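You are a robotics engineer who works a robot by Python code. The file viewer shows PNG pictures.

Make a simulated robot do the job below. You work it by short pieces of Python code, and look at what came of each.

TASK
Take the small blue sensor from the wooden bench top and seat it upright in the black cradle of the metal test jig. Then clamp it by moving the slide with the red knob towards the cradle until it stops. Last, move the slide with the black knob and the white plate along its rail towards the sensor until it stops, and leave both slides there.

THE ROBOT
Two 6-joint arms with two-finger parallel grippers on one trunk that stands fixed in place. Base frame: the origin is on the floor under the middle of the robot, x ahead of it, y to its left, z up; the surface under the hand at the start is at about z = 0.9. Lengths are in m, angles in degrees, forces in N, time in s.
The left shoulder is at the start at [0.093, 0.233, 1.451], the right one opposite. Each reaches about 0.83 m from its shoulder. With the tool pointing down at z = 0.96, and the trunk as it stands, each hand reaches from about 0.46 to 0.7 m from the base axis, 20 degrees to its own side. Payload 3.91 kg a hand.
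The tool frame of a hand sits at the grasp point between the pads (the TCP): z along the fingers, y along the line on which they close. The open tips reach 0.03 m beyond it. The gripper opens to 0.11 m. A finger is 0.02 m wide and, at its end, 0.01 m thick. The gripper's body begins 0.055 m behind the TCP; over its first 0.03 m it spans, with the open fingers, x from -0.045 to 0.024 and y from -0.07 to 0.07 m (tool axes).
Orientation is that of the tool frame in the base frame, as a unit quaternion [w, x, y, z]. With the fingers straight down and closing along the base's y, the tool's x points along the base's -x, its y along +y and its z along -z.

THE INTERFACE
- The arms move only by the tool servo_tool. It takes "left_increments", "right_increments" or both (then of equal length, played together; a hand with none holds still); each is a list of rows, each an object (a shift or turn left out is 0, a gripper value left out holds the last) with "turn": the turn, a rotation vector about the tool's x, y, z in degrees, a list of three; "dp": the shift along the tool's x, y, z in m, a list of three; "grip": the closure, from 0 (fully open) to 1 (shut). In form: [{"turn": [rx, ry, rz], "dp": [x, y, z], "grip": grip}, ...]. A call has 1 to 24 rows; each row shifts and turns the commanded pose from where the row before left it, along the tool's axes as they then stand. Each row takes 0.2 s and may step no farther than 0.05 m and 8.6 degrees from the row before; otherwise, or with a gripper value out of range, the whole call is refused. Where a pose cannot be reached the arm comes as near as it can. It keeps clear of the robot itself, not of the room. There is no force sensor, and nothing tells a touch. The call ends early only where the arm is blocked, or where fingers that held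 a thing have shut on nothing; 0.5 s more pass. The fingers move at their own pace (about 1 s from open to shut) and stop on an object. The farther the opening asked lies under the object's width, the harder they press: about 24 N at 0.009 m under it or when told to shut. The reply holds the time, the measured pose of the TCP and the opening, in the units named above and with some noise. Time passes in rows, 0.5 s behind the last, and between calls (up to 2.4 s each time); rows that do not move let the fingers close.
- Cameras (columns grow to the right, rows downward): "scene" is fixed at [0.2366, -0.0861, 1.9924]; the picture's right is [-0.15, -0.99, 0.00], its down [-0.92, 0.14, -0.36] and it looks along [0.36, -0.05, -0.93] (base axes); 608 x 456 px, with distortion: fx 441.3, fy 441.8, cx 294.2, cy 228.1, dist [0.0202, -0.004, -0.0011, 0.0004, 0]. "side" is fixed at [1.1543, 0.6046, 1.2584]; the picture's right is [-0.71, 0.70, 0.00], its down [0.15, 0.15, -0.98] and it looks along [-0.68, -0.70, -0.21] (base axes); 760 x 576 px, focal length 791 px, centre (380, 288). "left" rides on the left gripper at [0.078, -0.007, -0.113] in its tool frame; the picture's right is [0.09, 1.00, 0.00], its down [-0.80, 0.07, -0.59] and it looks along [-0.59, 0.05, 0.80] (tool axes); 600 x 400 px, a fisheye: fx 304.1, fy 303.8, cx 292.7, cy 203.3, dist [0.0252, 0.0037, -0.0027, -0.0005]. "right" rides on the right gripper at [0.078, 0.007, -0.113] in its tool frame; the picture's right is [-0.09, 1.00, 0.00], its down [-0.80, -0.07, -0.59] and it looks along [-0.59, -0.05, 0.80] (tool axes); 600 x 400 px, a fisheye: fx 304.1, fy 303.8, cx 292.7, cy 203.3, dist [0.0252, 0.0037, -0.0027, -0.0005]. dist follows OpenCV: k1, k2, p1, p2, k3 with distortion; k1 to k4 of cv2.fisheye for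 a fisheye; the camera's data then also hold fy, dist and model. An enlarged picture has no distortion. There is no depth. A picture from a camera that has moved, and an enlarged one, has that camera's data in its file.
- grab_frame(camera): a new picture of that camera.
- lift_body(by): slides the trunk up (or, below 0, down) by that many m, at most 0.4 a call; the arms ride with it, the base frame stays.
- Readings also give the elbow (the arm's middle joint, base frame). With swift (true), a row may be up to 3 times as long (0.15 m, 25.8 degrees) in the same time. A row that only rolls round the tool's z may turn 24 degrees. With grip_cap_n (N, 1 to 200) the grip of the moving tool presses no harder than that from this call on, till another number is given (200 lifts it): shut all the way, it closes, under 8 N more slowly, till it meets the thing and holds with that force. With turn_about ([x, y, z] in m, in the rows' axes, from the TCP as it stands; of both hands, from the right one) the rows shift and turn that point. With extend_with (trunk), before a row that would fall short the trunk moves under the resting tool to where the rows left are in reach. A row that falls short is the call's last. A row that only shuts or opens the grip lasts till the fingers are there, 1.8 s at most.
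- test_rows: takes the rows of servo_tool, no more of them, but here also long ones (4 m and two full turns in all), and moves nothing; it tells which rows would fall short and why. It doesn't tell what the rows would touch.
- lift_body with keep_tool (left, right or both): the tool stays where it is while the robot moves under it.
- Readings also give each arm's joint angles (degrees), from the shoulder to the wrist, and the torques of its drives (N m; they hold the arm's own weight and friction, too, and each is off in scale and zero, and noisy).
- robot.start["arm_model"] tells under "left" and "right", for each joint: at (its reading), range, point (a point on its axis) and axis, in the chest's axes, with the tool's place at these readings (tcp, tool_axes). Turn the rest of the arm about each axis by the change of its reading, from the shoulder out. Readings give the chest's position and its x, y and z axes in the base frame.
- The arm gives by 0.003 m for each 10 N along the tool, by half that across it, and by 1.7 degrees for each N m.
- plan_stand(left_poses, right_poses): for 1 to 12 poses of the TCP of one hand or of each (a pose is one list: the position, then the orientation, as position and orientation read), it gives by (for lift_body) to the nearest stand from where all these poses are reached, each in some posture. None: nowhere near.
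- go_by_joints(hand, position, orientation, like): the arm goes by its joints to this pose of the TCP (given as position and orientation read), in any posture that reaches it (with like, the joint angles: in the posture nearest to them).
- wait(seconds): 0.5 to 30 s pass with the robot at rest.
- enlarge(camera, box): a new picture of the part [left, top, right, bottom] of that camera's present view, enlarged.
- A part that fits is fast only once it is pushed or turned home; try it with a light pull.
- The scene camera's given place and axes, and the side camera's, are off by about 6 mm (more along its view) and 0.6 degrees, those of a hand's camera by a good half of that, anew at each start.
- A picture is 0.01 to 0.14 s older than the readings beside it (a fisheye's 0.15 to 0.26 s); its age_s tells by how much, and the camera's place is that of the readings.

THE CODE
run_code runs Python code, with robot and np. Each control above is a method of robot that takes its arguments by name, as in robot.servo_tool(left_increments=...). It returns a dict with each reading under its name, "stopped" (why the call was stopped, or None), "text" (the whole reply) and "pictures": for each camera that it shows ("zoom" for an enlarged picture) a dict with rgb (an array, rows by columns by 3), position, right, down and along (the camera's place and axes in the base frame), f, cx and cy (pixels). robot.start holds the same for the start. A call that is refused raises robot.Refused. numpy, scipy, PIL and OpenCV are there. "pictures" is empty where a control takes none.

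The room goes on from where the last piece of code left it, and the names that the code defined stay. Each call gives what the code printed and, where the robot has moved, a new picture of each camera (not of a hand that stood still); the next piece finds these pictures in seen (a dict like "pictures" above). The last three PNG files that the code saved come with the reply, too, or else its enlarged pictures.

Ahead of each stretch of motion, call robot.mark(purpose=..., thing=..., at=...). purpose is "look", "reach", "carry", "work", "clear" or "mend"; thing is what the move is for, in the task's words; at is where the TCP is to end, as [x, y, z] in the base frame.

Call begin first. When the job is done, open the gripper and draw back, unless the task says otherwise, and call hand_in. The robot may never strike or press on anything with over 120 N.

Request:
begin()

```text
The code runs in /workdir/runs/start0.
time_s: 0.0
left_position: [0.6603, 0.3777, 1.1172]
left_orientation: [0.0, 0.0, 1.0, 0.002]
left_finger_gap: 0.1098
left_joint angles: [49.7, 25.2, 0.0, 50.6, 21.6, -101.9, -4.2]
left_joint torques: [20.19, 8.05, 0.17, 4.71, -0.09, -0.05, 0.11]
left_elbow: [0.3689, 0.3468, 1.2662]
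right_position: [0.2993, -0.4519, 1.1709]
right_orientation: [-0.001, 0.0, 1.0, 0.001]
right_finger_gap: 0.1099
right_joint angles: [-30.8, 103.6, 0.0, 127.6, 82.1, -57.4, 35.7]
right_joint torques: [2.95, 9.89, 1.43, 0.18, 0.12, -0.32, -0.22]
right_elbow: [0.0842, -0.5796, 1.5196]
trunk travel left (down, up): [-0.94, 0.0]
chest position: [0.0062, -0.0005, 1.4447]
chest axes: [[1.0, -0.0002, -0.0037], [0.0002, 1.0, 0.0009], [0.0037, -0.0009, 1.0]]
at 0 s; pictures: scene, right, left, side
```

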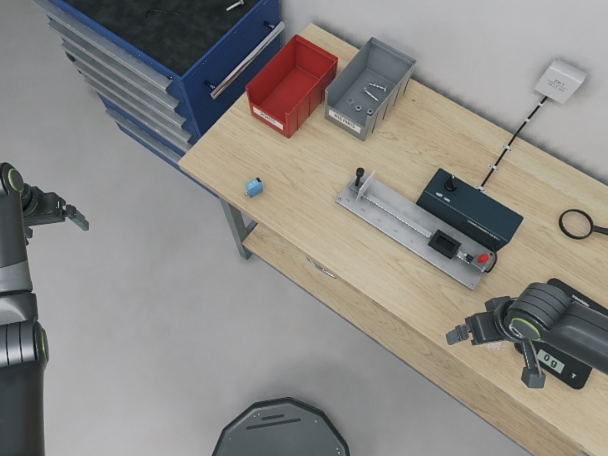

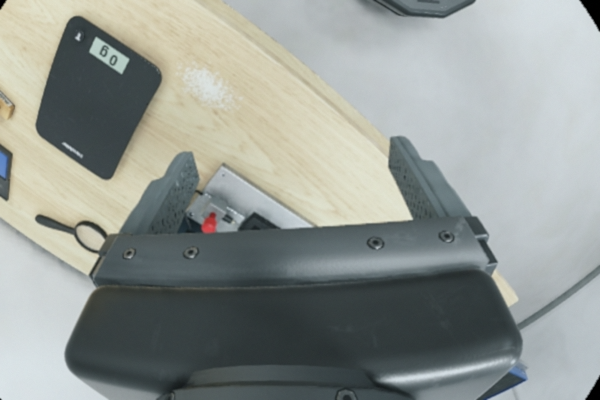

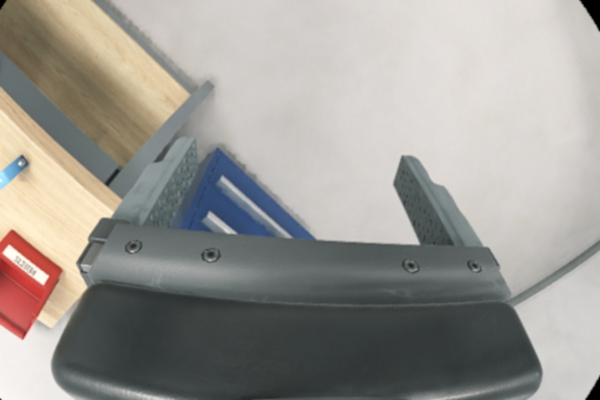

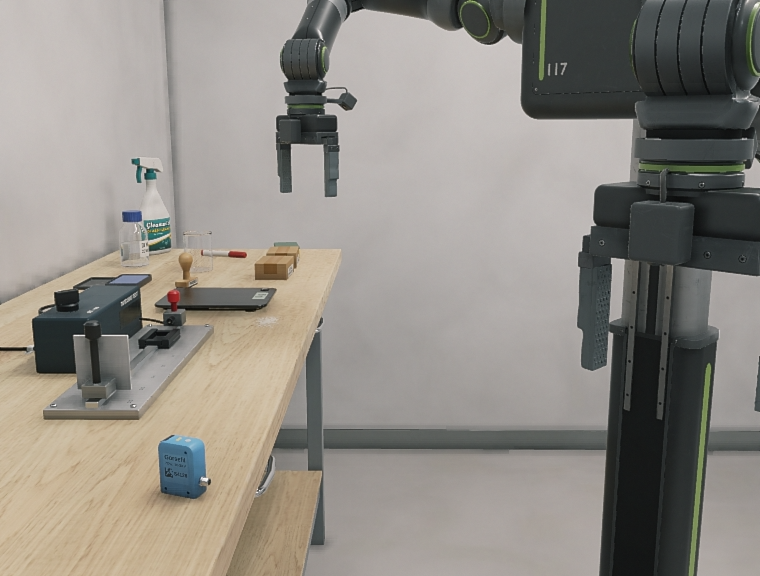

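```python
from PIL import Image
import json
print(robot.start.keys())
print(robot.start['arm_model'])
def zoom(cam, box, name):
    r = robot.enlarge(camera=cam, box=box)
    p = r['pictures']['zoom']
    Image.fromarray(p['rgb']).save(name)
    print({k:(v if k!='rgb' else v.shape) for k,v in p.items()})
    return p
z1=zoom('scene',[325,150,515,295],'z1.png')
z2=zoom('scene',[220,160,290,215],'z2.png')
z3=zoom('side',[20,270,240,435],'z3.png')
for k,p in robot.start['pictures'].items(): print(k,{a:b for a,b in p.items() if a!='rgb'})
```

```text
dict_keys(['stopped', 'text', 'time_s', 'left_position', 'left_orientation', 'left_finger_gap', 'left_joint angles', 'left_joint torques', 'left_elbow', 'right_position', 'right_orientation', 'right_finger_gap', 'right_joint angles', 'right_joint torques', 'right_elbow', 'trunk travel left (down, up)', 'chest position', 'chest axes', 'pictures', 'arm_model'])
{'left': {'at': [49.67, 25.23, 0.0, 50.62, 21.62, -101.93, -4.17], 'range': [[-66.0, 170.0], [-23.0, 147.0], [0.0, 0.0], [2.0, 144.0], [-164.0, 164.0], [-115.0, 115.0], [-172.0, 172.0]], 'point': [[0.0746, 0.1663, 0.0003], [0.0878, 0.2348, 0.0062], [0.1666, 0.2705, -0.0533], [0.3634, 0.3501, -0.1772], [0.4572, 0.3642, -0.1756], [0.6494, 0.3781, -0.1335], [0.6498, 0.3782, -0.1884]], 'axis': [[0.0009, -0.9691, -0.2465], [0.6445, -0.1879, 0.7412], [0.0, 0.0, 0.0], [0.1456, -0.9214, -0.3602], [-0.9744, -0.0705, -0.2135], [0.0722, -0.9974, -0.0003], [-0.0069, -0.0008, 1.0]], 'slides': [False, False, False, False, False, False, False], 'tcp': [0.6507, 0.3783, -0.3234], 'tool_axes': [[-1.0, 0.0005, -0.0069], [0.0005, 1.0, 0.0008], [0.0069, 0.0008, -1.0]]}, 'right': {'at': [-30.78, 103.6, 0.0, 127.57, 82.12, -57.39, 35.71], 'range': [[-66.0, 170.0], [-23.0, 147.0], [0.0, 0.0], [2.0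, 144.0], [-164.0, 164.0], [-115.0, 115.0], [-172.0, 172.0]], 'point': [[0.0746, -0.1637, 0.0006], [0.0657, -0.2331, 0.003], [0.065, -0.3351, 0.028], [0.0804, -0.5756, 0.0764], [0.1545, -0.5469, 0.0245], [0.29, -0.45, -0.0811], [0.2903, -0.4501, -0.1361]], 'axis': [[-0.0009, -0.9687, 0.2483], [-0.861, 0.1271, 0.4925], [0.0, 0.0, 0.0], [0.5086, 0.2011, 0.8372], [0.6869, 0.4914, -0.5354], [0.5839, -0.8118, 0.004], [0.0058, -0.0008, -1.0]], 'slides': [False, False, False, False, False, False, False], 'tcp': [0.2911, -0.4502, -0.2711], 'tool_axes': [[-1.0, -0.0002, -0.0058], [-0.0002, 1.0, -0.0008], [0.0058, -0.0008, -1.0]]}}
{'position': array([ 0.2366, -0.0861,  1.9924]), 'right': array([-0.1456, -0.9893,  0.    ]), 'down': array([-0.9224,  0.1357, -0.3616]), 'along': array([ 0.3578, -0.0526, -0.9323]), 'f': 1385.8, 'cx': -89.2, 'cy': 244.6, 'age_s': 0.052, 'rgb': (454, 608, 3)}
{'position': array([ 0.2366, -0.0861,  1.9924]), 'right': array([-0.1456, -0.9893,  0.    ]), 'down': array([-0.9224,  0.1357, -0.3616]), 'along': array([ 0.3578, -0.0526, -0.9323]), 'f': 3653.0, 'cx': 628.1, 'cy': 562.3, 'age_s': 0.052, 'rgb': (454, 608, 3)}
{'position': array([1.1543, 0.6046, 1.2584]), 'right': array([-0.715 ,  0.6991,  0.    ]), 'down': array([ 0.1458,  0.1491, -0.978 ]), 'along': array([-0.6837, -0.6993, -0.2086]), 'f': 2733.5, 'cx': 1243.6, 'cy': 65.2, 'age_s': 0.035, 'rgb': (576, 760, 3)}
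scene {'position': array([ 0.2366, -0.0861,  1.9924]), 'right': array([-0.1456, -0.9893,  0.    ]), 'down': array([-0.9224,  0.1357, -0.3616]), 'along': array([ 0.3578, -0.0526, -0.9323]), 'f': 441.3, 'cx': 294.2, 'cy': 228.1, 'fy': 441.8, 'dist': array([ 0.0202, -0.004 , -0.0011,  0.0004,  0.    ]), 'model': 'radial', 'age_s': 0.052}
right {'position': array([ 0.2205, -0.4438,  1.2841]), 'right': array([0.0882, 0.9961, 0.0011]), 'down': array([ 0.8022, -0.0716,  0.5928]), 'along': array([ 0.5906, -0.0515, -0.8053]), 'f': 304.1, 'cx': 292.7, 'cy': 203.3, 'fy': 303.8, 'dist': array([ 0.0252,  0.0037, -0.0027, -0.0005]), 'model': 'fisheye', 'age_s': 0.182}
left {'position': array([0.5814, 0.37  , 1.2299]), 'right': array([-0.0872,  0.9962,  0.0015]), 'down': array([0.8007, 0.0692, 0.5951]), 'along': array([ 0.5927,  0.053 , -0.8037]), 'f': 304.1, 'cx': 292.7, 'cy': 203.3, 'fy': 303.8, 'dist': array([ 0.0252,  0.0037, -0.0027, -0.0005]), 'model': 'fisheye', 'age_s': 0.168}
side {'position': array([1.1543, 0.6046, 1.2584]), 'right': array([-0.715 ,  0.6991,  0.    ]), 'down': array([ 0.1458,  0.1491, -0.978 ]), 'along': array([-0.6837, -0.6993, -0.2086]), 'f': 791.3, 'cx': 380.0, 'cy': 288.0, 'age_s': 0.035}
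at 0 s; pictures: z1.png, z2.png, z3.png
```

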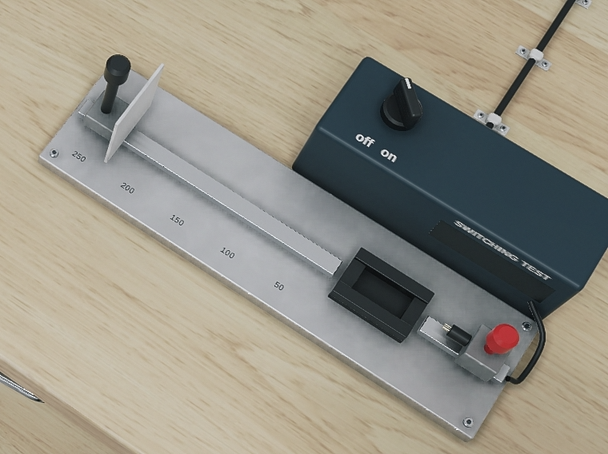

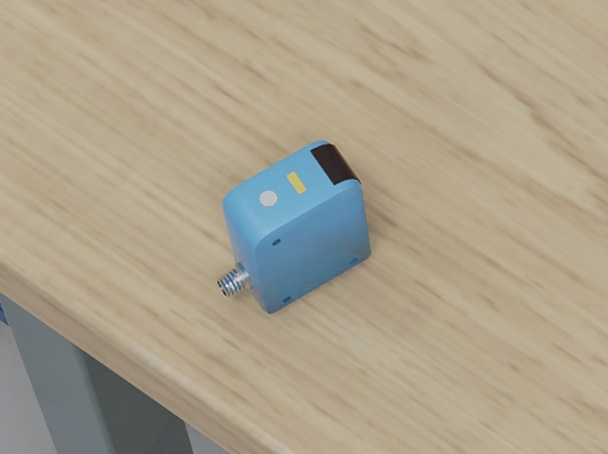

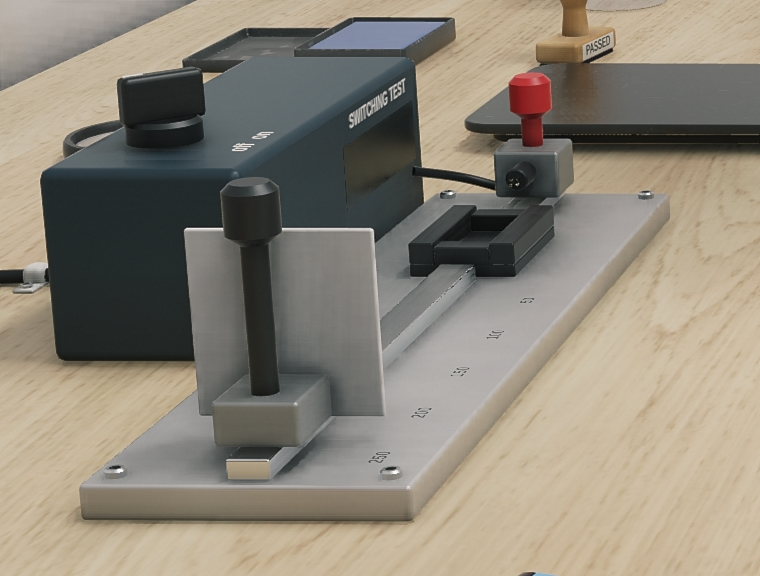

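```python
z4=zoom('scene',[420,220,500,280],'z4.png')
z5=zoom('side',[120,280,220,360],'z5.png')
z6=zoom('side',[135,425,235,505],'z6.png')
```

```text
{'position': array([ 0.2366, -0.0861,  1.9924]), 'right': array([-0.1456, -0.9893,  0.    ]), 'down': array([-0.9224,  0.1357, -0.3616]), 'along': array([ 0.3578, -0.0526, -0.9323]), 'f': 3355.4, 'cx': -952.3, 'cy': 60.8, 'age_s': 0.052, 'rgb': (454, 608, 3)}
{'position': array([1.1543, 0.6046, 1.2584]), 'right': array([-0.715 ,  0.6991,  0.    ]), 'down': array([ 0.1458,  0.1491, -0.978 ]), 'along': array([-0.6837, -0.6993, -0.2086]), 'f': 5697.2, 'cx': 1892.0, 'cy': 57.6, 'age_s': 0.035, 'rgb': (576, 760, 3)}
{'position': array([1.1543, 0.6046, 1.2584]), 'right': array([-0.715 ,  0.6991,  0.    ]), 'down': array([ 0.1458,  0.1491, -0.978 ]), 'along': array([-0.6837, -0.6993, -0.2086]), 'f': 5697.2, 'cx': 1784.0, 'cy': -986.4, 'age_s': 0.035, 'rgb': (576, 760, 3)}
at 0 s; pictures: z4.png, z5.png, z6.png
```

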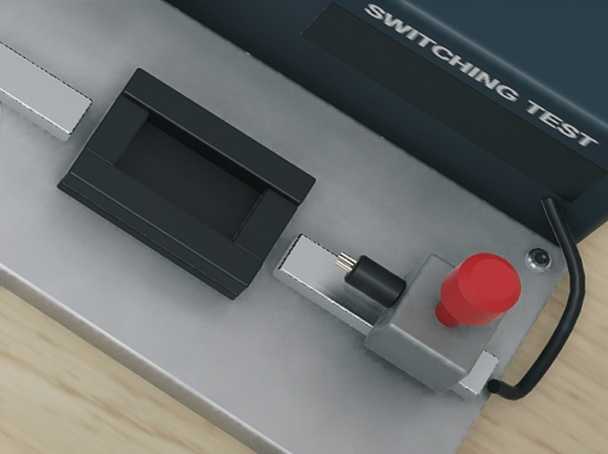

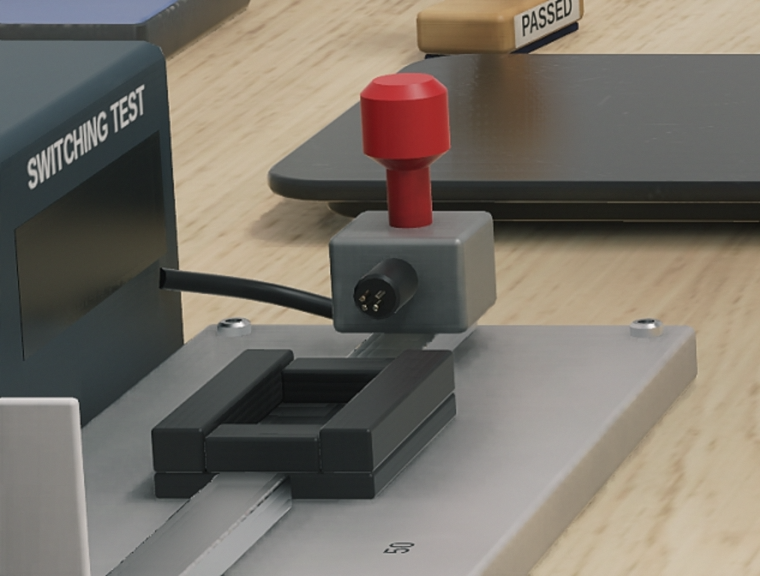

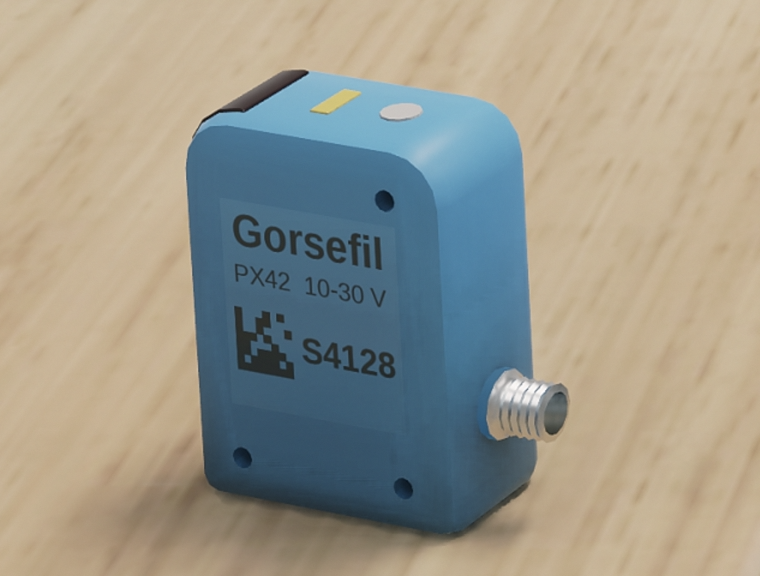

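```python
import cv2
np.set_printoptions(precision=4,suppress=True)
def ray(p,uv):
    u,v=uv
    fx=p['f']; fy=p.get('fy',fx)
    K=np.array([[fx,0,p['cx']],[0,fy,p['cy']],[0,0,1.]])
    if p.get('model')=='fisheye':
        x,y=cv2.fisheye.undistortPoints(np.array([[[u,v]]],float),K,np.array(p['dist'],float))[0,0]
    elif p.get('model')=='radial':
        x,y=cv2.undistortPoints(np.array([[[u,v]]],float),K,np.array(p['dist'],float))[0,0]
    else: x,y=(u-p['cx'])/fx,(v-p['cy'])/fy
    d=np.array(p['along'])+x*np.array(p['right'])+y*np.array(p['down'])
    return np.array(p['position']),d/np.linalg.norm(d)
def proj(p,X):
    X=np.array(X,float)-p['position']
    c=np.array([X@p['right'],X@p['down'],X@p['along']])
    fx=p['f']; fy=p.get('fy',fx)
    K=np.array([[fx,0,p['cx']],[0,fy,p['cy']],[0,0,1.]])
    if p.get('model')=='fisheye':
        return cv2.fisheye.projectPoints(c.reshape(1,1,3),np.zeros(3),np.zeros(3),K,np.array(p['dist'],float))[0].ravel()
    if p.get('model')=='radial':
        return cv2.projectPoints(c.reshape(1,1,3),np.zeros(3),np.zeros(3),K,np.array(p['dist'],float))[0].ravel()
    return np.array([fx*c[0]/c[2]+p['cx'],fy*c[1]/c[2]+p['cy']])
def tri(*obs):
    A=np.zeros((3,3));b=np.zeros(3);R=[]
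    for p,uv in obs:
        o,d=ray(p,uv);M=np.eye(3)-np.outer(d,d);A+=M;b+=M@o;R.append((o,M))
    X=np.linalg.solve(A,b)
    return X,[round(float(np.linalg.norm(M@(X-o))),4) for o,M in R]
def onz(p,uv,z):
    o,d=ray(p,uv);return o+d*(z-o[2])/d[2]
for n,a,b in [('button',(z2,(268,198)),(z6,(401,111))),('yellow',(z2,(296,182)),(z6,(335,101))),('conn',(z2,(222,288)),(z6,(556,411))),
 ('screwFN',(z1,(53,154)),(z3,(390,470))),('screwFF',(z1,(468,422)),(z3,(645,192))),('screwBF',(z4,(539,258)),(z5,(233,322))),
 ('red',(z4,(491,282)),(z5,(403,79))),('black',(z1,(118,63)),(z3,(250,183))),('plug',(z4,(339,259)),(z5,(368,302))),
 ('cr1',(z4,(138,69)),(z5,(153,430))),('cr2',(z4,(57,185)),(z5,(371,431))),('cr3',(z4,(237,295)),(z5,(453,351))),('cr4',(z4,(316,178)),(z5,(247,350)))]:
    print(n,*tri(a,b))
```

```text
button [ 0.7779 -0.05    0.9486] [0.0008, 0.0008]
yellow [ 0.7824 -0.0595  0.9485] [0.0009, 0.0009]
conn [ 0.7682 -0.03    0.908 ] [0.0007, 0.0007]
screwFN [ 0.7189 -0.2814  0.908 ] [0.0012, 0.0012]
screwFF [ 0.4362 -0.5648  0.908 ] [0.0015, 0.0015]
screwBF [ 0.507  -0.6358  0.9077] [0.0016, 0.0016]
red [ 0.4855 -0.5856  0.9725] [0.0013, 0.0013]
black [ 0.7431 -0.3281  1.0114] [0.0, 0.0]
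plug [ 0.5118 -0.5603  0.9273] [0.0011, 0.0011]
cr1 [ 0.5899 -0.5147  0.921 ] [0.0007, 0.0007]
cr2 [ 0.5552 -0.4785  0.9204] [0.0016, 0.0016]
cr3 [ 0.5077 -0.5272  0.9205] [0.0005, 0.0005]
cr4 [ 0.5419 -0.5632  0.9211] [0.0016, 0.0016]
at 0 s; pictures: none, as the robot has not moved
```

```python
U=np.array([np.cos(np.pi/4),np.sin(np.pi/4),0]);V=np.array([-U[1],U[0],0]);C0=np.array([0.5487,-0.5209,0])
def J(X): 
    d=np.array(X)-C0; return np.array([d@U,d@V,X[2]])
for n,a,b in [('basecorner',(z1,(39,157)),(z3,(412,488))),('plateTB',(z1,(162,63)),(z3,(186,229))),('plateTF',(z1,(115,129)),(z3,(373,229))),('plateBF',(z1,(105,162)),(z3,(384,415))),
  ('boxTFN',(z1,(320,153)),(z3,(240,172))),('boxTBN',(z1,(367,57)),(z3,(44,170))),('switch',(z1,(408,79)),(z3,(120,78))),
  ('pk1',(z4,(151,109)),(z5,(219,424))),('pk2',(z4,(114,165)),(z5,(322,424))),('pk3',(z4,(232,240)),(z5,(381,372))),('pk4',(z4,(268,187)),(z5,(283,372))),
  ('red',(z4,(491,282)),(z5,(403,79))),('black',(z1,(118,63)),(z3,(250,183))),('plug',(z4,(339,259)),(z5,(368,302))),]:
    X,e=tri(a,b);print(n,X,J(X),e)
for uv in [(268,313),(371,256)]:
    for z in (0.895,0.9): print(uv,onz(z2,uv,z))
for uv in [(212,490),(450,535),(530,482)]:
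    for z in (0.893,0.895,0.9): print(uv,onz(z6,uv,z))
z7=zoom('scene',[235,170,275,200],'z7.png')
z8=zoom('scene',[335,155,400,210],'z8.png')
z9=zoom('left',[0,140,60,200],'z9.png')
```

```text
basecorner [ 0.7183 -0.2688  0.9047] [0.2982 0.0583 0.9047] [0.0001, 0.0001]
plateTB [ 0.7503 -0.3697  0.9874] [ 0.2495 -0.0357  0.9874] [0.0001, 0.0001]
plateTF [ 0.6991 -0.321   0.9864] [0.2477 0.035  0.9864] [0.0018, 0.0018]
plateBF [ 0.701  -0.322   0.9147] [0.2483 0.0329 0.9147] [0.0001, 0.0001]
boxTFN [ 0.6678 -0.4899  0.9691] [ 0.1062 -0.0623  0.9691] [0.0083, 0.0083]
boxTBN [ 0.7366 -0.5423  0.9763] [ 0.1177 -0.148   0.9763] [0.0, 0.0]
switch [ 0.6968 -0.5552  1.0078] [ 0.0805 -0.129   1.0078] [0.0003, 0.0003]
pk1 [ 0.5748 -0.5153  0.9196] [ 0.0224 -0.0145  0.9196] [0.0015, 0.0015]
pk2 [ 0.558  -0.4985  0.9192] [0.0225 0.0093 0.9192] [0.0004, 0.0004]
pk3 [ 0.5259 -0.5305  0.9189] [-0.0229  0.0094  0.9189] [0.001, 0.001]
pk4 [ 0.5418 -0.5472  0.919 ] [-0.0234 -0.0137  0.919 ] [0.0016, 0.0016]
red [ 0.4855 -0.5856  0.9725] [-0.0905 -0.0011  0.9725] [0.0013, 0.0013]
black [ 0.7431 -0.3281  1.0114] [ 0.2738 -0.0011  1.0114] [0.0, 0.0]
plug [ 0.5118 -0.5603  0.9273] [-0.0539 -0.0018  0.9273] [0.0011, 0.0011]
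(268, 313) [ 0.7627 -0.043   0.895 ]
(268, 313) [ 0.7603 -0.0432  0.9   ]
(371, 256) [ 0.7785 -0.0792  0.895 ]
(371, 256) [ 0.776  -0.0793  0.9   ]
(212, 490) [ 0.7995 -0.0704  0.893 ]
(212, 490) [ 0.8014 -0.0667  0.895 ]
(212, 490) [ 0.8063 -0.0575  0.9   ]
(450, 535) [ 0.783  -0.0357  0.893 ]
(450, 535) [ 0.785  -0.0322  0.895 ]
(450, 535) [ 0.7901 -0.0234  0.9   ]
(530, 482) [ 0.7666 -0.0417  0.893 ]
(530, 482) [ 0.7688 -0.0381  0.895 ]
(530, 482) [ 0.7741 -0.0293  0.9   ]
{'position': array([ 0.2366, -0.0861,  1.9924]), 'right': array([-0.1456, -0.9893,  0.    ]), 'down': array([-0.9224,  0.1357, -0.3616]), 'along': array([ 0.3578, -0.0526, -0.9323]), 'f': 6702.0, 'cx': 898.7, 'cy': 880.2, 'age_s': 0.052, 'rgb': (454, 608, 3)}
{'position': array([ 0.2366, -0.0861,  1.9924]), 'right': array([-0.1456, -0.9893,  0.    ]), 'down': array([-0.9224,  0.1357, -0.3616]), 'along': array([ 0.3578, -0.0526, -0.9323]), 'f': 3653.0, 'cx': -302.2, 'cy': 603.3, 'age_s': 0.052, 'rgb': (454, 608, 3)}
{'position': array([0.5814, 0.37  , 1.2299]), 'right': array([-0.0872,  0.9962,  0.0015]), 'down': array([0.8007, 0.0692, 0.5951]), 'along': array([ 0.5927,  0.053 , -0.8037]), 'f': 1297.6, 'cx': 1817.8, 'cy': 505.3, 'age_s': 0.168, 'rgb': (600, 600, 3)}
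at 0 s; pictures: z7.png, z8.png, z9.png
```

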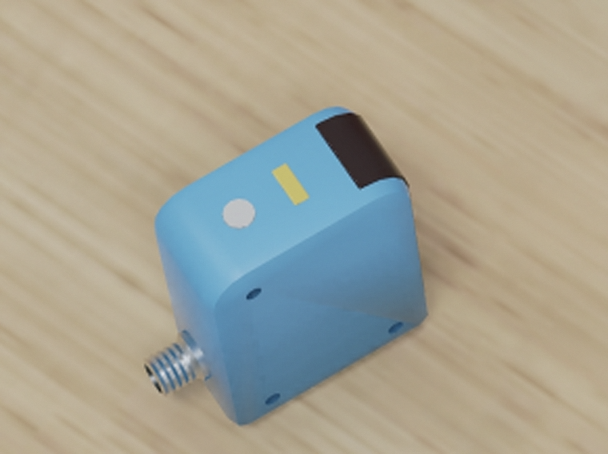

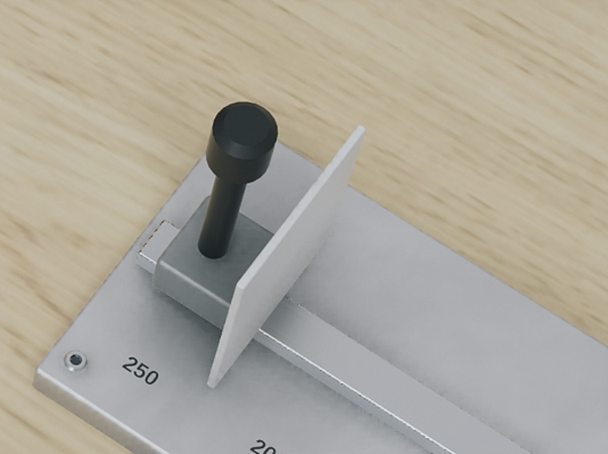

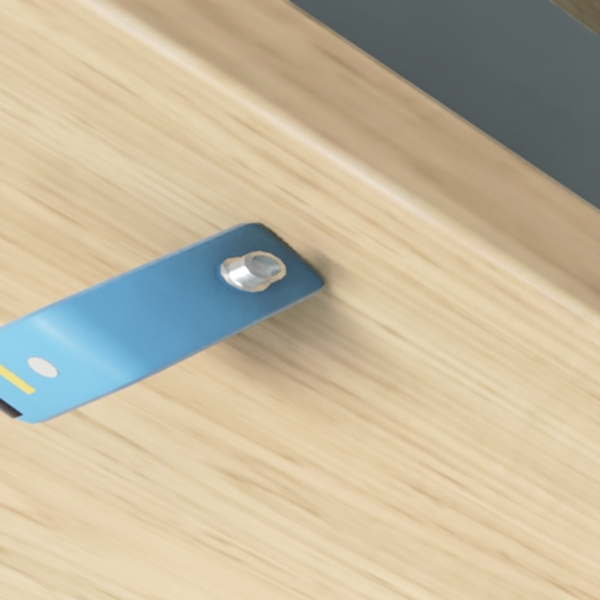

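```python
from scipy.spatial.transform import Rotation as Rot, Slerp
def Rdown(a):
    a=np.radians(a);x=np.array([np.cos(a),np.sin(a),0]);z=np.array([0,0,-1.]);return np.column_stack([x,np.cross(z,x),z])
def quat(R):
    q=Rot.from_matrix(R).as_quat();return [float(q[3]),*map(float,q[:3])]
def q2R(q): return Rot.from_quat([q[1],q[2],q[3],q[0]]).as_matrix()
poses=[[0.781,-0.056,0.94]+quat(Rdown(115.5)),[0.781,-0.056,1.06]+quat(Rdown(115.5)),[0.549,-0.521,0.955]+quat(Rdown(225)),[0.549,-0.521,1.06]+quat(Rdown(225)),[0.4855,-0.5856,0.975]+quat(Rdown(225)),[0.743,-0.328,1.01]+quat(Rdown(225)),[0.743,-0.328,1.08]+quat(Rdown(225))]
print(robot.plan_stand(right_poses=poses)['text'])
for p in poses: print(robot.plan_stand(right_poses=[p])['text'])
za=zoom('side',[260,130,360,205],'za.png')
zb=zoom('scene',[435,290,515,350],'zb.png')
zc=zoom('side',[540,240,760,420],'zc.png')
S=robot.start
for h,zz in (('right',za),('right',zb),('left',zc)):
    R=q2R(S[h+'_orientation']);P=np.array(S[h+'_position'])
    for sy in(-1,1):
        print(h,sy,[proj(zz,P+R@np.array([sx*0.01,sy*yy,0.03])).round(0) for sx in(-1,1) for yy in (0.055,0.065)])
```

```text
by: None
by: None
by: None
by: -0.2
by: -0.1
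by: -0.3
by: None
by: None
{'position': array([1.1543, 0.6046, 1.2584]), 'right': array([-0.715 ,  0.6991,  0.    ]), 'down': array([ 0.1458,  0.1491, -0.978 ]), 'along': array([-0.6837, -0.6993, -0.2086]), 'f': 6013.7, 'cx': 912.0, 'cy': 1203.8, 'age_s': 0.035, 'rgb': (576, 760, 3)}
{'position': array([ 0.2366, -0.0861,  1.9924]), 'right': array([-0.1456, -0.9893,  0.    ]), 'down': array([-0.9224,  0.1357, -0.3616]), 'along': array([ 0.3578, -0.0526, -0.9323]), 'f': 3350.7, 'cx': -1062.4, 'cy': -468.3, 'age_s': 0.052, 'rgb': (454, 608, 3)}
{'position': array([1.1543, 0.6046, 1.2584]), 'right': array([-0.715 ,  0.6991,  0.    ]), 'down': array([ 0.1458,  0.1491, -0.978 ]), 'along': array([-0.6837, -0.6993, -0.2086]), 'f': 2532.1, 'cx': -456.0, 'cy': 153.6, 'age_s': 0.035, 'rgb': (576, 760, 3)}
right -1 [array([159., 446.]), array([132., 443.]), array([228., 440.]), array([201., 438.])]
right 1 [array([469., 476.]), array([499., 479.]), array([539., 470.]), array([569., 473.])]
right -1 [array([552., 263.]), array([590., 257.]), array([577., 344.]), array([616., 338.])]
right 1 [array([127., 328.]), array([ 88., 334.]), array([149., 409.]), array([110., 415.])]
left -1 [array([214., 401.]), array([174., 391.]), array([260., 382.]), array([222., 373.])]
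left 1 [array([720., 523.]), array([774., 536.]), array([760., 498.]), array([813., 511.])]
at 0 s; pictures: scene, side, za.png, zb.png, zc.png
```

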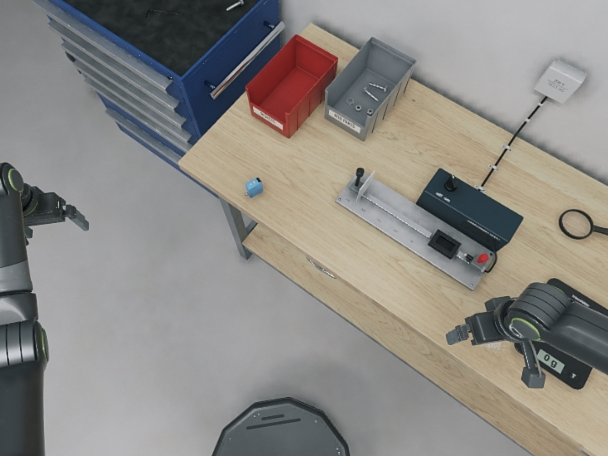

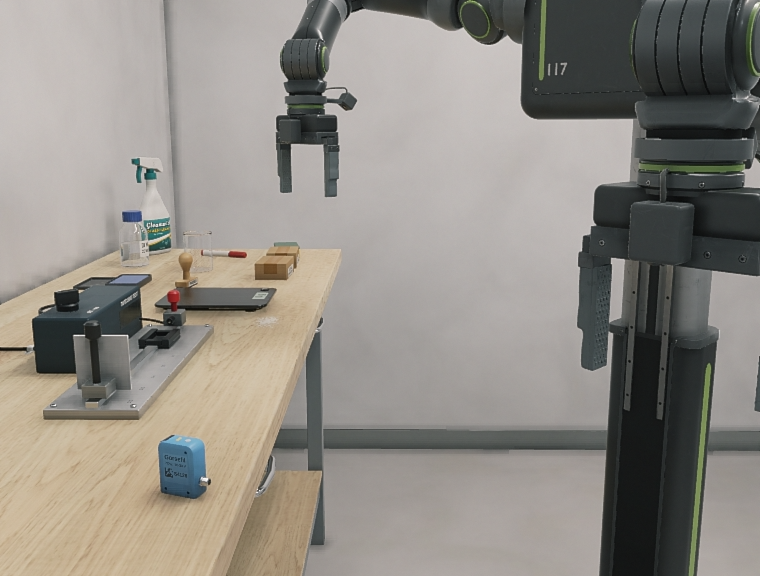

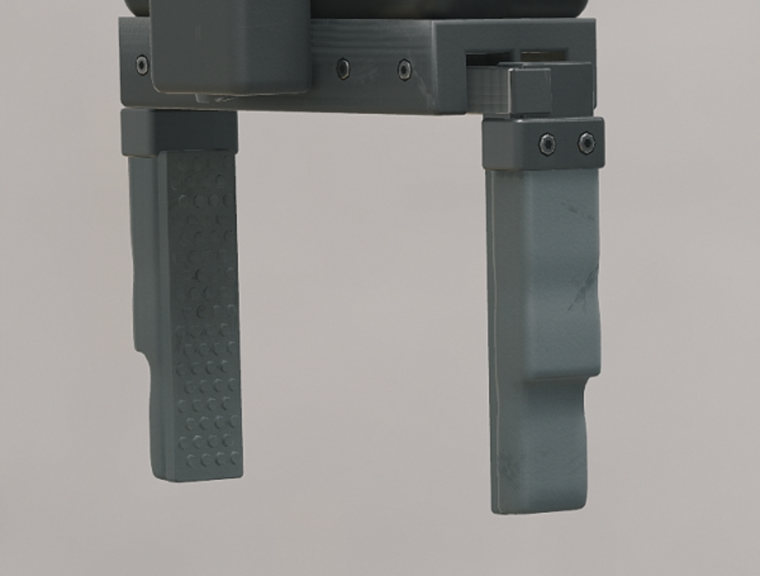

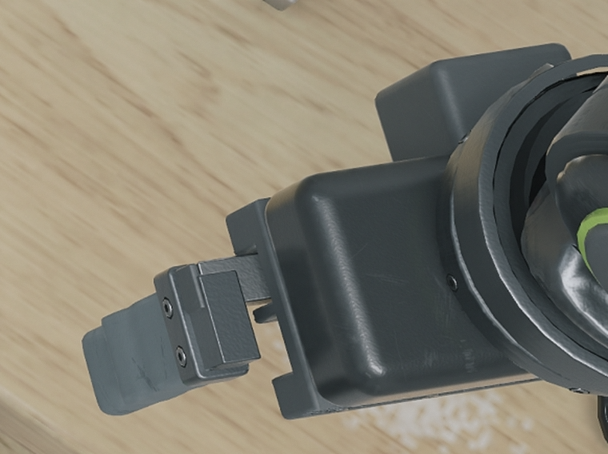

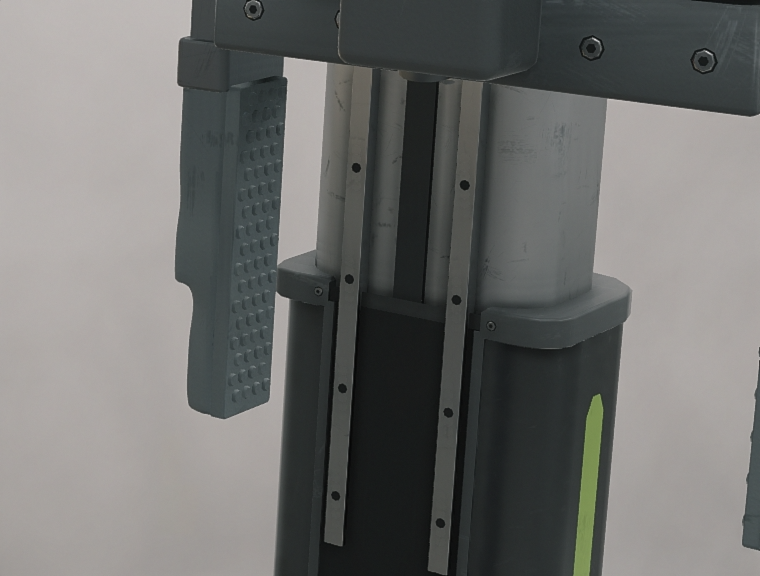

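```python
from scipy.optimize import least_squares
AM=S['arm_model']['right']
CH=np.array(S['chest position']);CA=np.array(S['chest axes']).T
def fk(q,dz=0,full=False):
    R=np.eye(3);t=np.zeros(3);pts=[]
    for i in range(7):
        p=np.array(AM['point'][i]);pts.append(CH+[0,0,dz]+CA@(R@p+t))
        if i==2: continue
        a=np.array(AM['axis'][i]);a=a/np.linalg.norm(a)
        Ri=Rot.from_rotvec(a*np.radians(q[i]-AM['at'][i])).as_matrix()
        t=t+R@(p-Ri@p);R=R@Ri
    P=CH+[0,0,dz]+CA@(R@np.array(AM['tcp'])+t);Rt=CA@R@np.array(AM['tool_axes']).T
    return (P,Rt,pts) if full else (P,Rt)
print(fk(S['right_joint angles']),S['right_position'])
idx=[0,1,3,4,5,6];rg=np.array(AM['range'])[idx]
def ik(P,R,dz,q0):
    def f(x):
        q=np.zeros(7);q[idx]=x;p,r=fk(q,dz)
        return np.r_[(p-P)*1000,np.degrees(Rot.from_matrix(r@R.T).as_rotvec())*3]
    s=least_squares(f,np.clip(np.array(q0,float)[idx],rg[:,0]+.01,rg[:,1]-.01),bounds=(rg[:,0],rg[:,1]))
    q=np.zeros(7);q[idx]=s.x;return q,np.linalg.norm(s.fun)
def Rt(a,t): # tool x at azimuth a; lean t>0: wrist toward tool x
    return Rdown(a)@Rot.from_euler('y',-t,degrees=True).as_matrix()
print(Rt(205.7,25))
np.set_printoptions(precision=1)
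q0=[60,20,0,40,0,-80,0]
for t in (22,25,28,32):
  for dz in (-0.15,-0.2,-0.25,-0.3):
    R1=Rt(205.7,t);P1=np.array([0.779,-0.057,0.942])-0.015*R1[:,2]
    R2=Rt(315,t);P2=np.array([0.548,-0.519,0.962])-0.015*R2[:,2]
    a,ea=ik(P1,R1,dz,q0);b,eb=ik(P2,R2,dz,[60,40,0,40,0,-80,-100]);c,ec=ik(P2+[0,0,0.04],R2,dz,b)
    print(t,dz,a,round(ea,1),b,round(eb,1),c,round(ec,1))
np.set_printoptions(precision=4)
```

```text
(array([ 0.296 , -0.4504,  1.1721]), array([[-1.    , -0.0007,  0.0017],
       [-0.0007,  1.    ,  0.    ],
       [-0.0017,  0.    , -1.    ]])) [0.2993, -0.4519, 1.1709]
[[-0.8167 -0.4337  0.3808]
 [-0.393   0.9011  0.1833]
 [-0.4226  0.     -0.9063]]
22 -0.15 [ 73.9  -1.8   0.    7.1  14.9 -54.7 -14.1] 8.3 [  50.8   42.9    0.    29.2   38.3 -110.7 -159.1] 0.0 [  53.2   44.5    0.    30.7   38.9 -115.  -158.2] 6.1
22 -0.2 [ 76.1  -0.9   0.   12.5  15.  -63.9 -12.8] 0.0 [  56.    44.6    0.    26.8   37.2 -115.  -159.8] 10.1 [  67.3   45.2    0.    11.6   29.5 -115.  -165.4] 18.9
22 -0.25 [ 74.3  -0.2   0.   25.9  14.1 -75.5 -10.5] 0.0 [  69.7   45.5    0.     8.9   28.  -115.  -166.2] 19.9 [  77.    46.6    0.     2.    23.5 -115.  -168. ] 21.5
22 -0.3 [ 76.9   0.8   0.   30.1  14.8 -82.1  -9.4] 0.0 [  78.    46.8    0.     2.    23.  -115.  -167.9] 22.5 [  82.    47.9    0.     2.    21.  -115.  -167.7] 30.7
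25 -0.15 [ 73.5  -1.7   0.    7.1  16.  -52.8 -15. ] 2.3 [  57.5   42.4    0.    15.3   34.3 -107.5 -164.5] 0.0 [  56.6   44.2    0.    23.8   36.7 -115.  -160.9] 2.5
25 -0.2 [ 69.1  -1.1   0.   26.4  13.3 -68.1 -11.6] 0.0 [  59.1   44.3    0.    20.5   35.2 -115.  -162.2] 5.5 [  68.6   45.3    0.     8.6   29.1 -115.  -166.3] 12.3
25 -0.25 [ 70.2  -0.3   0.   33.9  13.5 -76.5 -10.1] 0.0 [  72.9   45.5    0.     2.    26.1 -112.8 -168.2] 12.6 [  76.7   46.7    0.     2.    24.3 -115.  -167.9] 16.5
25 -0.3 [ 73.2   0.7   0.   37.3  14.5 -82.7  -8.9] 0.0 [  77.7   46.9    0.     2.    23.8 -115.  -167.8] 18.9 [  81.6   48.     0.     2.    21.8 -115.  -167.6] 30.9
28 -0.15 [ 66.7  -1.8   0.   20.8  14.  -57.3 -13.7] 0.0 [  61.4   42.3    0.     7.    32.4 -105.1 -167.3] 5.9 [  66.    43.7    0.     4.6   30.2 -108.7 -167.8] 0.0
28 -0.2 [ 65.2  -1.2   0.   33.6  12.8 -68.6 -11.4] 0.0 [  61.1   44.3    0.    16.    34.2 -114.9 -163.8] 0.0 [  71.8   45.3    0.     2.    27.3 -112.9 -168.2] 5.0
28 -0.25 [ 66.9  -0.4   0.   39.8  13.2 -76.3  -9.9] 0.0 [  72.7   45.6    0.     2.    26.8 -113.9 -168.1] 5.8 [  76.4   46.7    0.     2.    25.1 -115.  -167.8] 14.9
28 -0.3 [ 70.2   0.6   0.   42.9  14.3 -82.4  -8.7] 0.0 [  77.3   47.     0.     2.    24.6 -115.  -167.8] 18.7 [  81.2   48.1    0.     2.    22.6 -115.  -167.4] 33.4
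32 -0.15 [ 61.   -1.9   0.   30.9  13.2 -58.1 -13.6] 0.0 [  61.1   42.4    0.     7.    33.3 -106.6 -167.2] 15.2 [  64.4   43.8    0.     7.    32.  -111.4 -166.9] 9.1
32 -0.2 [ 61.1  -1.4   0.   40.5  12.7 -67.7 -11.6] 0.0 [  65.3   44.2    0.     7.    31.7 -112.6 -166.9] 7.8 [  70.8   45.4    0.     3.2   28.7 -115.  -167.8] 3.9
32 -0.25 [ 63.3  -0.6   0.   46.   13.1 -75.1 -10. ] 0.0 [  72.3   45.7    0.     2.    27.8 -115.  -168. ] 3.8 [  75.9   46.8    0.     2.    26.1 -115.  -167.7] 19.6
32 -0.3 [ 66.6   0.4   0.   49.   14.2 -81.2  -8.6] 0.0 [  76.8   47.1    0.     2.    25.7 -115.  -167.6] 23.7 [  80.8   48.2    0.     2.    23.8 -115.  -167.2] 39.3
at 0 s; pictures: none, as the robot has not moved
```

```python
np.set_printoptions(precision=1)
for t in (19,21,23):
    R1=Rt(205.7,t);P1=np.array([0.778,-0.057,0.942])-0.017*R1[:,2]
    R2=Rt(315,t);P2=np.array([0.547,-0.519,0.961])-0.017*R2[:,2]
    for dz in (-0.2,-0.23,-0.26):
        a,ea=ik(P1,R1,dz,q0);print('pick',t,dz,a,round(ea,1))
    for dz in (-0.11,-0.13,-0.15):
        b,eb=ik(P2,R2,dz,[60,40,0,40,0,-80,-100]);c,ec=ik(P2+[0,0,0.03],R2,dz,b);print('place',t,dz,b,round(eb,1),c,round(ec,1))
for dz in (-0.13,-0.2):
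    for a in (225,270,315):
        print('red',dz,a,*ik(np.array([0.4855,-0.5856,0.98]),Rt(a,0),dz,[60,40,0,40,0,-80,-100]))
    for t in (10,15,20,25):
        R=Rt(225,t);print('black',dz,t,*ik(np.array([0.742,-0.328,1.008])-0.018*R[:,2],R,dz,[60,40,0,40,0,-80,-60]))
np.set_printoptions(precision=4)
zd=zoom('scene',[40,190,104,238],'zd.png')
R=q2R(S['left_orientation']);P=np.array(S['left_position'])
print([proj(zd,P+R@np.array([sx*0.01,-yy,0.03])).round(0) for sx in(-1,1) for yy in (0.055,0.065)])
ze=zoom('right',[170,140,290,240],'ze.png')
zf=zoom('right',[360,120,460,220],'zf.png')
R=q2R(S['right_orientation']);P=np.array(S['right_position'])
print([proj(ze,P+R@np.array([sx*0.01,-yy,0.03])).round(0) for sx in(-1,1) for yy in (0.055,0.065)])
print([proj(zf,P+R@np.array([sx*0.01,yy,0.03])).round(0) for sx in(-1,1) for yy in (0.055,0.065)])
```

```text
pick 19 -0.2 [ 79.1  -1.    0.    7.1  15.3 -63.3 -13. ] 4.5
pick 19 -0.23 [ 81.8  -0.4   0.    7.1  15.9 -66.8 -12.8] 0.9
pick 19 -0.26 [ 79.9   0.1   0.   16.9  15.1 -74.9 -11.1] 0.0
place 19 -0.11 [  47.7   41.3    0.    29.3   37.7 -104.5 -159.4] 0.0 [  46.9   42.9    0.    35.9   39.8 -109.8 -156.5] 0.0
place 19 -0.13 [  47.    42.4    0.    34.    39.1 -108.2 -157.4] 0.0 [  47.    43.9    0.    39.1   40.9 -112.8 -154.9] 0.0
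place 19 -0.15 [  46.9   43.4    0.    37.6   40.4 -111.3 -155.7] 0.0 [  47.6   44.9    0.    41.    42.  -115.  -153.9] 2.3
pick 21 -0.2 [ 78.9  -0.9   0.    7.1  15.8 -62.2 -13.4] 0.1
pick 21 -0.23 [ 75.   -0.5   0.   21.2  14.1 -72.5 -11.1] 0.0
pick 21 -0.26 [ 75.6   0.    0.   25.9  14.2 -77.6 -10.3] 0.0
place 21 -0.11 [  51.5   41.     0.    21.4   36.  -103.1 -162.5] 0.0 [  49.5   42.6    0.    30.4   38.5 -109.4 -158.8] 0.0
place 21 -0.13 [  49.9   42.1    0.    28.    37.8 -107.6 -159.8] 0.0 [  49.2   43.6    0.    34.2   39.8 -112.7 -157. ] 0.0
place 21 -0.15 [  49.3   43.1    0.    32.4   39.2 -111.1 -157.9] 0.0 [  50.    44.6    0.    35.8   40.6 -115.  -156.1] 2.5
pick 23 -0.2 [ 71.6  -1.    0.   22.2  13.6 -68.2 -11.7] 0.0
pick 23 -0.23 [ 71.5  -0.6   0.   28.2  13.4 -74.  -10.7] 0.0
pick 23 -0.26 [ 72.6  -0.1   0.   31.7  13.8 -78.6  -9.9] 0.0
place 23 -0.11 [  58.4   40.8    0.     7.    32.4  -98.2 -167.4] 1.3 [  63.4   41.8    0.     2.    30.1  -99.6 -168.8] 3.9
place 23 -0.13 [  54.    41.8    0.    19.3   35.6 -105.8 -163.2] 0.0 [  52.    43.3    0.    28.3   38.3 -112.2 -159.4] 0.0
place 23 -0.15 [  52.4   42.8    0.    26.    37.5 -110.3 -160.5] 0.0 [  52.4   44.2    0.    30.8   39.1 -115.  -158.2] 1.4
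red -0.13 225 [ 22.   54.5   0.   69.   51.  -98.7 -56.7] 2.841932983172471e-13
red -0.13 270 [  22.    54.4    0.    69.    51.   -98.7 -101.7] 2.565772946091308e-13
red -0.13 315 [  22.    54.4    0.    69.    51.   -98.7 -146.7] 1.7505564249558552e-12
black -0.13 10 [ 73.9  22.4   0.    7.1  24.9 -77.8 -56.4] 0.016765994471653282
black -0.13 15 [ 64.7  23.7   0.   25.9  30.2 -83.9 -53.3] 4.2341465752813655e-12
black -0.13 20 [ 60.4  25.    0.   33.1  35.4 -83.8 -52.8] 4.625655193627618e-13
black -0.13 25 [ 57.   26.2   0.   38.   40.6 -82.4 -52.7] 2.5785314658784565e-13
red -0.2 225 [  24.8   60.1    0.    74.1   56.5 -105.7  -53. ] 3.195699643987524e-13
red -0.2 270 [  24.8   60.1    0.    74.1   56.5 -105.7  -98. ] 2.5956523234683775e-13
red -0.2 315 [  24.8   60.1    0.    74.1   56.5 -105.7 -143. ] 2.404833221518675e-13
black -0.2 10 [ 71.4  24.3   0.   26.   25.4 -93.4 -51. ] 9.579438281834427e-12
black -0.2 15 [ 66.9  25.7   0.   34.2  30.8 -93.9 -49.6] 2.605649866084068e-11
black -0.2 20 [ 63.3  27.1   0.   40.1  36.  -93.  -48.7] 2.8929005440670334e-13
black -0.2 25 [ 60.1  28.4   0.   44.6  41.2 -91.1 -48. ] 3.547225392053776e-13
{'position': array([ 0.2366, -0.0861,  1.9924]), 'right': array([-0.1456, -0.9893,  0.    ]), 'down': array([-0.9224,  0.1357, -0.3616]), 'along': array([ 0.3578, -0.0526, -0.9323]), 'f': 4195.7, 'cx': 2406.8, 'cy': 359.3, 'age_s': 0.052, 'rgb': (454, 608, 3)}
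[array([400., 286.]), array([444., 280.]), array([398., 365.]), array([442., 359.])]
{'position': array([ 0.2205, -0.4438,  1.2841]), 'right': array([0.0882, 0.9961, 0.0011]), 'down': array([ 0.8022, -0.0716,  0.5928]), 'along': array([ 0.5906, -0.0515, -0.8053]), 'f': 1421.1, 'cx': 612.5, 'cy': 367.1, 'age_s': 0.182, 'rgb': (600, 600, 3)}
{'position': array([ 0.2205, -0.4438,  1.2841]), 'right': array([0.0882, 0.9961, 0.0011]), 'down': array([ 0.8022, -0.0716,  0.5928]), 'along': array([ 0.5906, -0.0515, -0.8053]), 'f': 1503.9, 'cx': -338.1, 'cy': 487.9, 'age_s': 0.182, 'rgb': (600, 600, 3)}
[array([155., 290.]), array([ 74., 296.]), array([105., 141.]), array([ 18., 148.])]
[array([157., 333.]), array([250., 326.]), array([178., 164.]), array([278., 156.])]
at 0 s; pictures: zd.png, ze.png, zf.png
```

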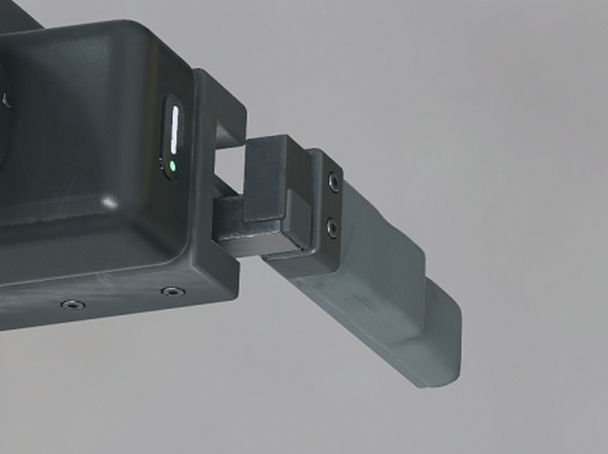

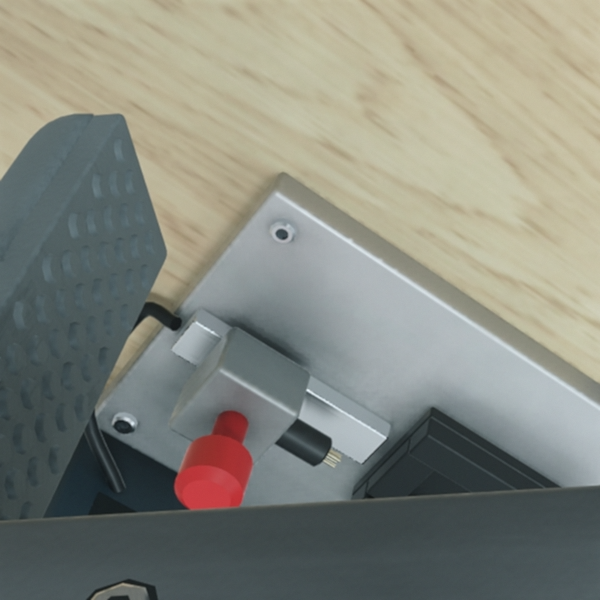

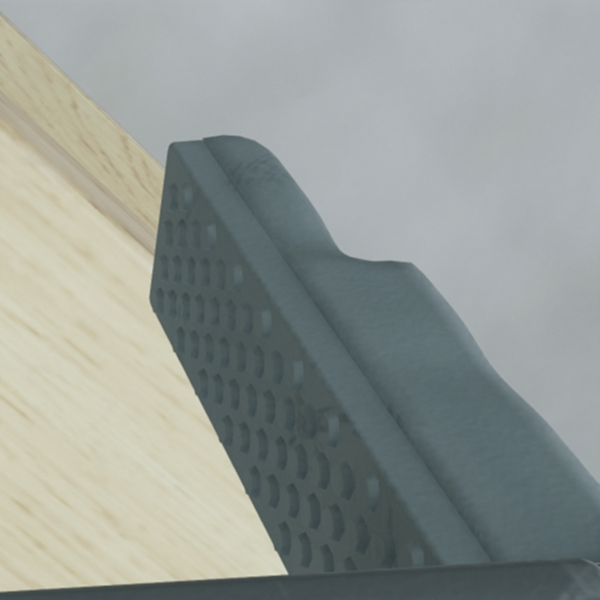

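```python
CAMS=['scene','side','right','left']
def corr(p,c):
    B=np.column_stack([p['right'],p['down'],p['along']])
    u,_,vt=np.linalg.svd(B);B=u@vt
    q=dict(p);q['position']=np.array(p['position'])+B@c[:3]
    B2=B@Rot.from_rotvec(c[3:]).as_matrix();q['right'],q['down'],q['along']=B2.T
    return q
def pose(r,h='right'): return np.array(r[h+'_position']),q2R(r[h+'_orientation'])
PR,PL=pose(S),pose(S,'left')
# tool-fixed obs: cam,pic,uv,pose,(sx,y),sigma px
TO=[('right',ze,(167,256),PR,(-1,-.055),4),('right',ze,(123,113),PR,(1,-.055),4),('right',zf,(149,299),PR,(-1,.055),4),('right',zf,(170,141),PR,(1,.055),4),
('side',za,(175,483),PR,(-1,-.055),3),('side',za,(243,477),PR,(1,-.055),3),('side',za,(491,513),PR,(-1,.055),3),
('side',zc,(225,419),PL,(-1,-.055),3),('side',zc,(269,401),PL,(1,-.055),3),
('scene',zb,(91,378),PR,(0,.065),5),('scene',zd,(418,388),PL,(1,-.055),3),('scene',zd,(462,343),PL,(0,-.065),5)]
OB=[]
def add(n,cam,p,uv,s=2): OB.append((n,cam,p,uv,s))
for n,a,b in [('button',(z7,(238.5,213)),(z6,(401,111))),('yellow',(z7,(290,184)),(z6,(335.5,101))),('conn',(z7,(155,379)),(z6,(556,411))),
 ('screwFN',(z8,(75,359)),(z3,(390,470))),('screwFF',(z1,(468,422)),(z5,(645,322))),('screwBF',(z4,(539,258)),(z5,(233,322))),
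 ('red',(z4,(491,282)),(z5,(403,79))),('black',(z8,(244,127)),(z3,(250,183))),('plug',(z4,(339,259)),(z5,(368,302))),
 ('cr1',(z4,(138,69)),(z5,(153,430))),('cr2',(z4,(57,185)),(z5,(371,431))),('cr3',(z4,(237,295)),(z5,(453,351))),('cr4',(z4,(316,178)),(z5,(247,350)))]:
    if n in('cr2','cr3'): continue
    add(n,'scene',*a);add(n,'side',*b)
add('screwFF','right',ze,(282,234));add('screwBF','right',ze,(123,426));add('red','right',ze,(208,490),3);add('plug','right',ze,(338,462),3)
add('conn','left',z9,(265,267),3);add('button','left',z9,(42,367),3)
def BA(verbose=True):
    global CC,PT,FW,FL
    names=sorted({o[0] for o in OB if sum(k[0]==o[0] for k in OB)>1})
    X0=np.array([tri(*[(o[2],o[3]) for o in OB if o[0]==n])[0] for n in names])
    def f(x,show=False):
        cc={c:x[6*i:6*i+6] for i,c in enumerate(CAMS)};w,L=x[24:26];X=dict(zip(names,x[26:].reshape(-1,3)));r=[]
        for c in CAMS:
            k=1 if c in('scene','side') else .55
            r+=list(cc[c][:3]/(np.array([.004,.004,.006])*k))+list(cc[c][3:]/np.radians(.4*k))
        r+=[(w-.0097)/.0003,(L-.03)/.0005]
        for c,p,uv,(P,R),(sx,y),s in TO:
            e=proj(corr(p,cc[c]),P+R@np.array([sx*w,y,L]))-uv;r+=list(e/s)
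            if show and np.abs(e/s).max()>1: print('tool',c,uv,e.round(1))
        for n,c,p,uv,s in OB:
            if n not in X: continue
            e=proj(corr(p,cc[c]),X[n])-uv;r+=list(e/s)
            if show and np.abs(e/s).max()>1: print(n,c,uv,e.round(1))
        return np.array(r)
    s=least_squares(f,np.r_[np.zeros(24),.0097,.03,X0.ravel()],x_scale=1e-3,diff_step=None)
    x=s.x;CC={c:x[6*i:6*i+6] for i,c in enumerate(CAMS)};FW,FL=x[24:26];PT=dict(zip(names,x[26:].reshape(-1,3)))
    sd=np.sqrt(np.diag(np.linalg.inv(s.jac.T@s.jac)))[26:].reshape(-1,3)
    if verbose:
        f(x,True);print('cost',s.cost,FW,FL)
        for c in CAMS: print(c,CC[c][:3],np.degrees(CC[c][3:]))
        for n,d in zip(names,sd): print(n,PT[n],J(PT[n]),d)
BA()
d=PT['conn']-PT['yellow'];print(np.degrees(np.arctan2(d[1],d[0])))
d=PT['screwFN']-PT['screwFF'];print(np.degrees(np.arctan2(d[1],d[0])),np.linalg.norm(d))
```

```text
tool side (491, 513) [-3.4 -0.4]
red right (208, 490) [-1.1  5.6]
cost 10.342735541658866 0.009601003036610753 0.03022520848248247
scene [ 0.0016 -0.0014 -0.0078] [ 0.1351 -0.1147  0.2279]
side [-0.0008  0.0006  0.0015] [ 0.3875 -0.1021 -0.1967]
right [-0.0002  0.0032 -0.004 ] [-0.2323 -0.061  -0.1385]
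left [-0.0004 -0.0002 -0.0008] [ 0.0465 -0.0474 -0.014 ]
black [ 0.7444 -0.3289  1.0165] [ 0.2741 -0.0026  1.0165] [0.0008 0.0009 0.0013]
button [ 0.78   -0.0495  0.9544] [0.4969 0.1697 0.9544] [0.0008 0.0006 0.001 ]
conn [ 0.7703 -0.0294  0.9142] [0.5043 0.1908 0.9142] [0.0009 0.0006 0.001 ]
cr1 [ 0.5909 -0.515   0.9276] [ 0.034  -0.0257  0.9276] [0.0008 0.0011 0.0012]
cr4 [ 0.5428 -0.5633  0.9279] [-0.0342 -0.0258  0.9279] [0.0008 0.0011 0.0012]
plug [ 0.513  -0.5603  0.9346] [-0.0531 -0.0026  0.9346] [0.0008 0.001  0.0011]
red [ 0.4863 -0.5862  0.9791] [-0.0903 -0.0021  0.9791] [0.0007 0.001  0.001 ]
screwBF [ 0.5078 -0.6359  0.9149] [-0.1102 -0.0524  0.9149] [0.0008 0.0011 0.0012]
screwFF [ 0.4373 -0.5647  0.9157] [-0.1098  0.0478  0.9157] [0.0008 0.001  0.001 ]
screwFN [ 0.7212 -0.2818  0.9145] [0.291  0.0471 0.9145] [0.0009 0.0009 0.0013]
yellow [ 0.7845 -0.059   0.9542] [0.4933 0.1599 0.9542] [0.0008 0.0006 0.001 ]
115.51792489262657
44.90845201503968 0.4007937252570409
at 0 s; pictures: none, as the robot has not moved
```

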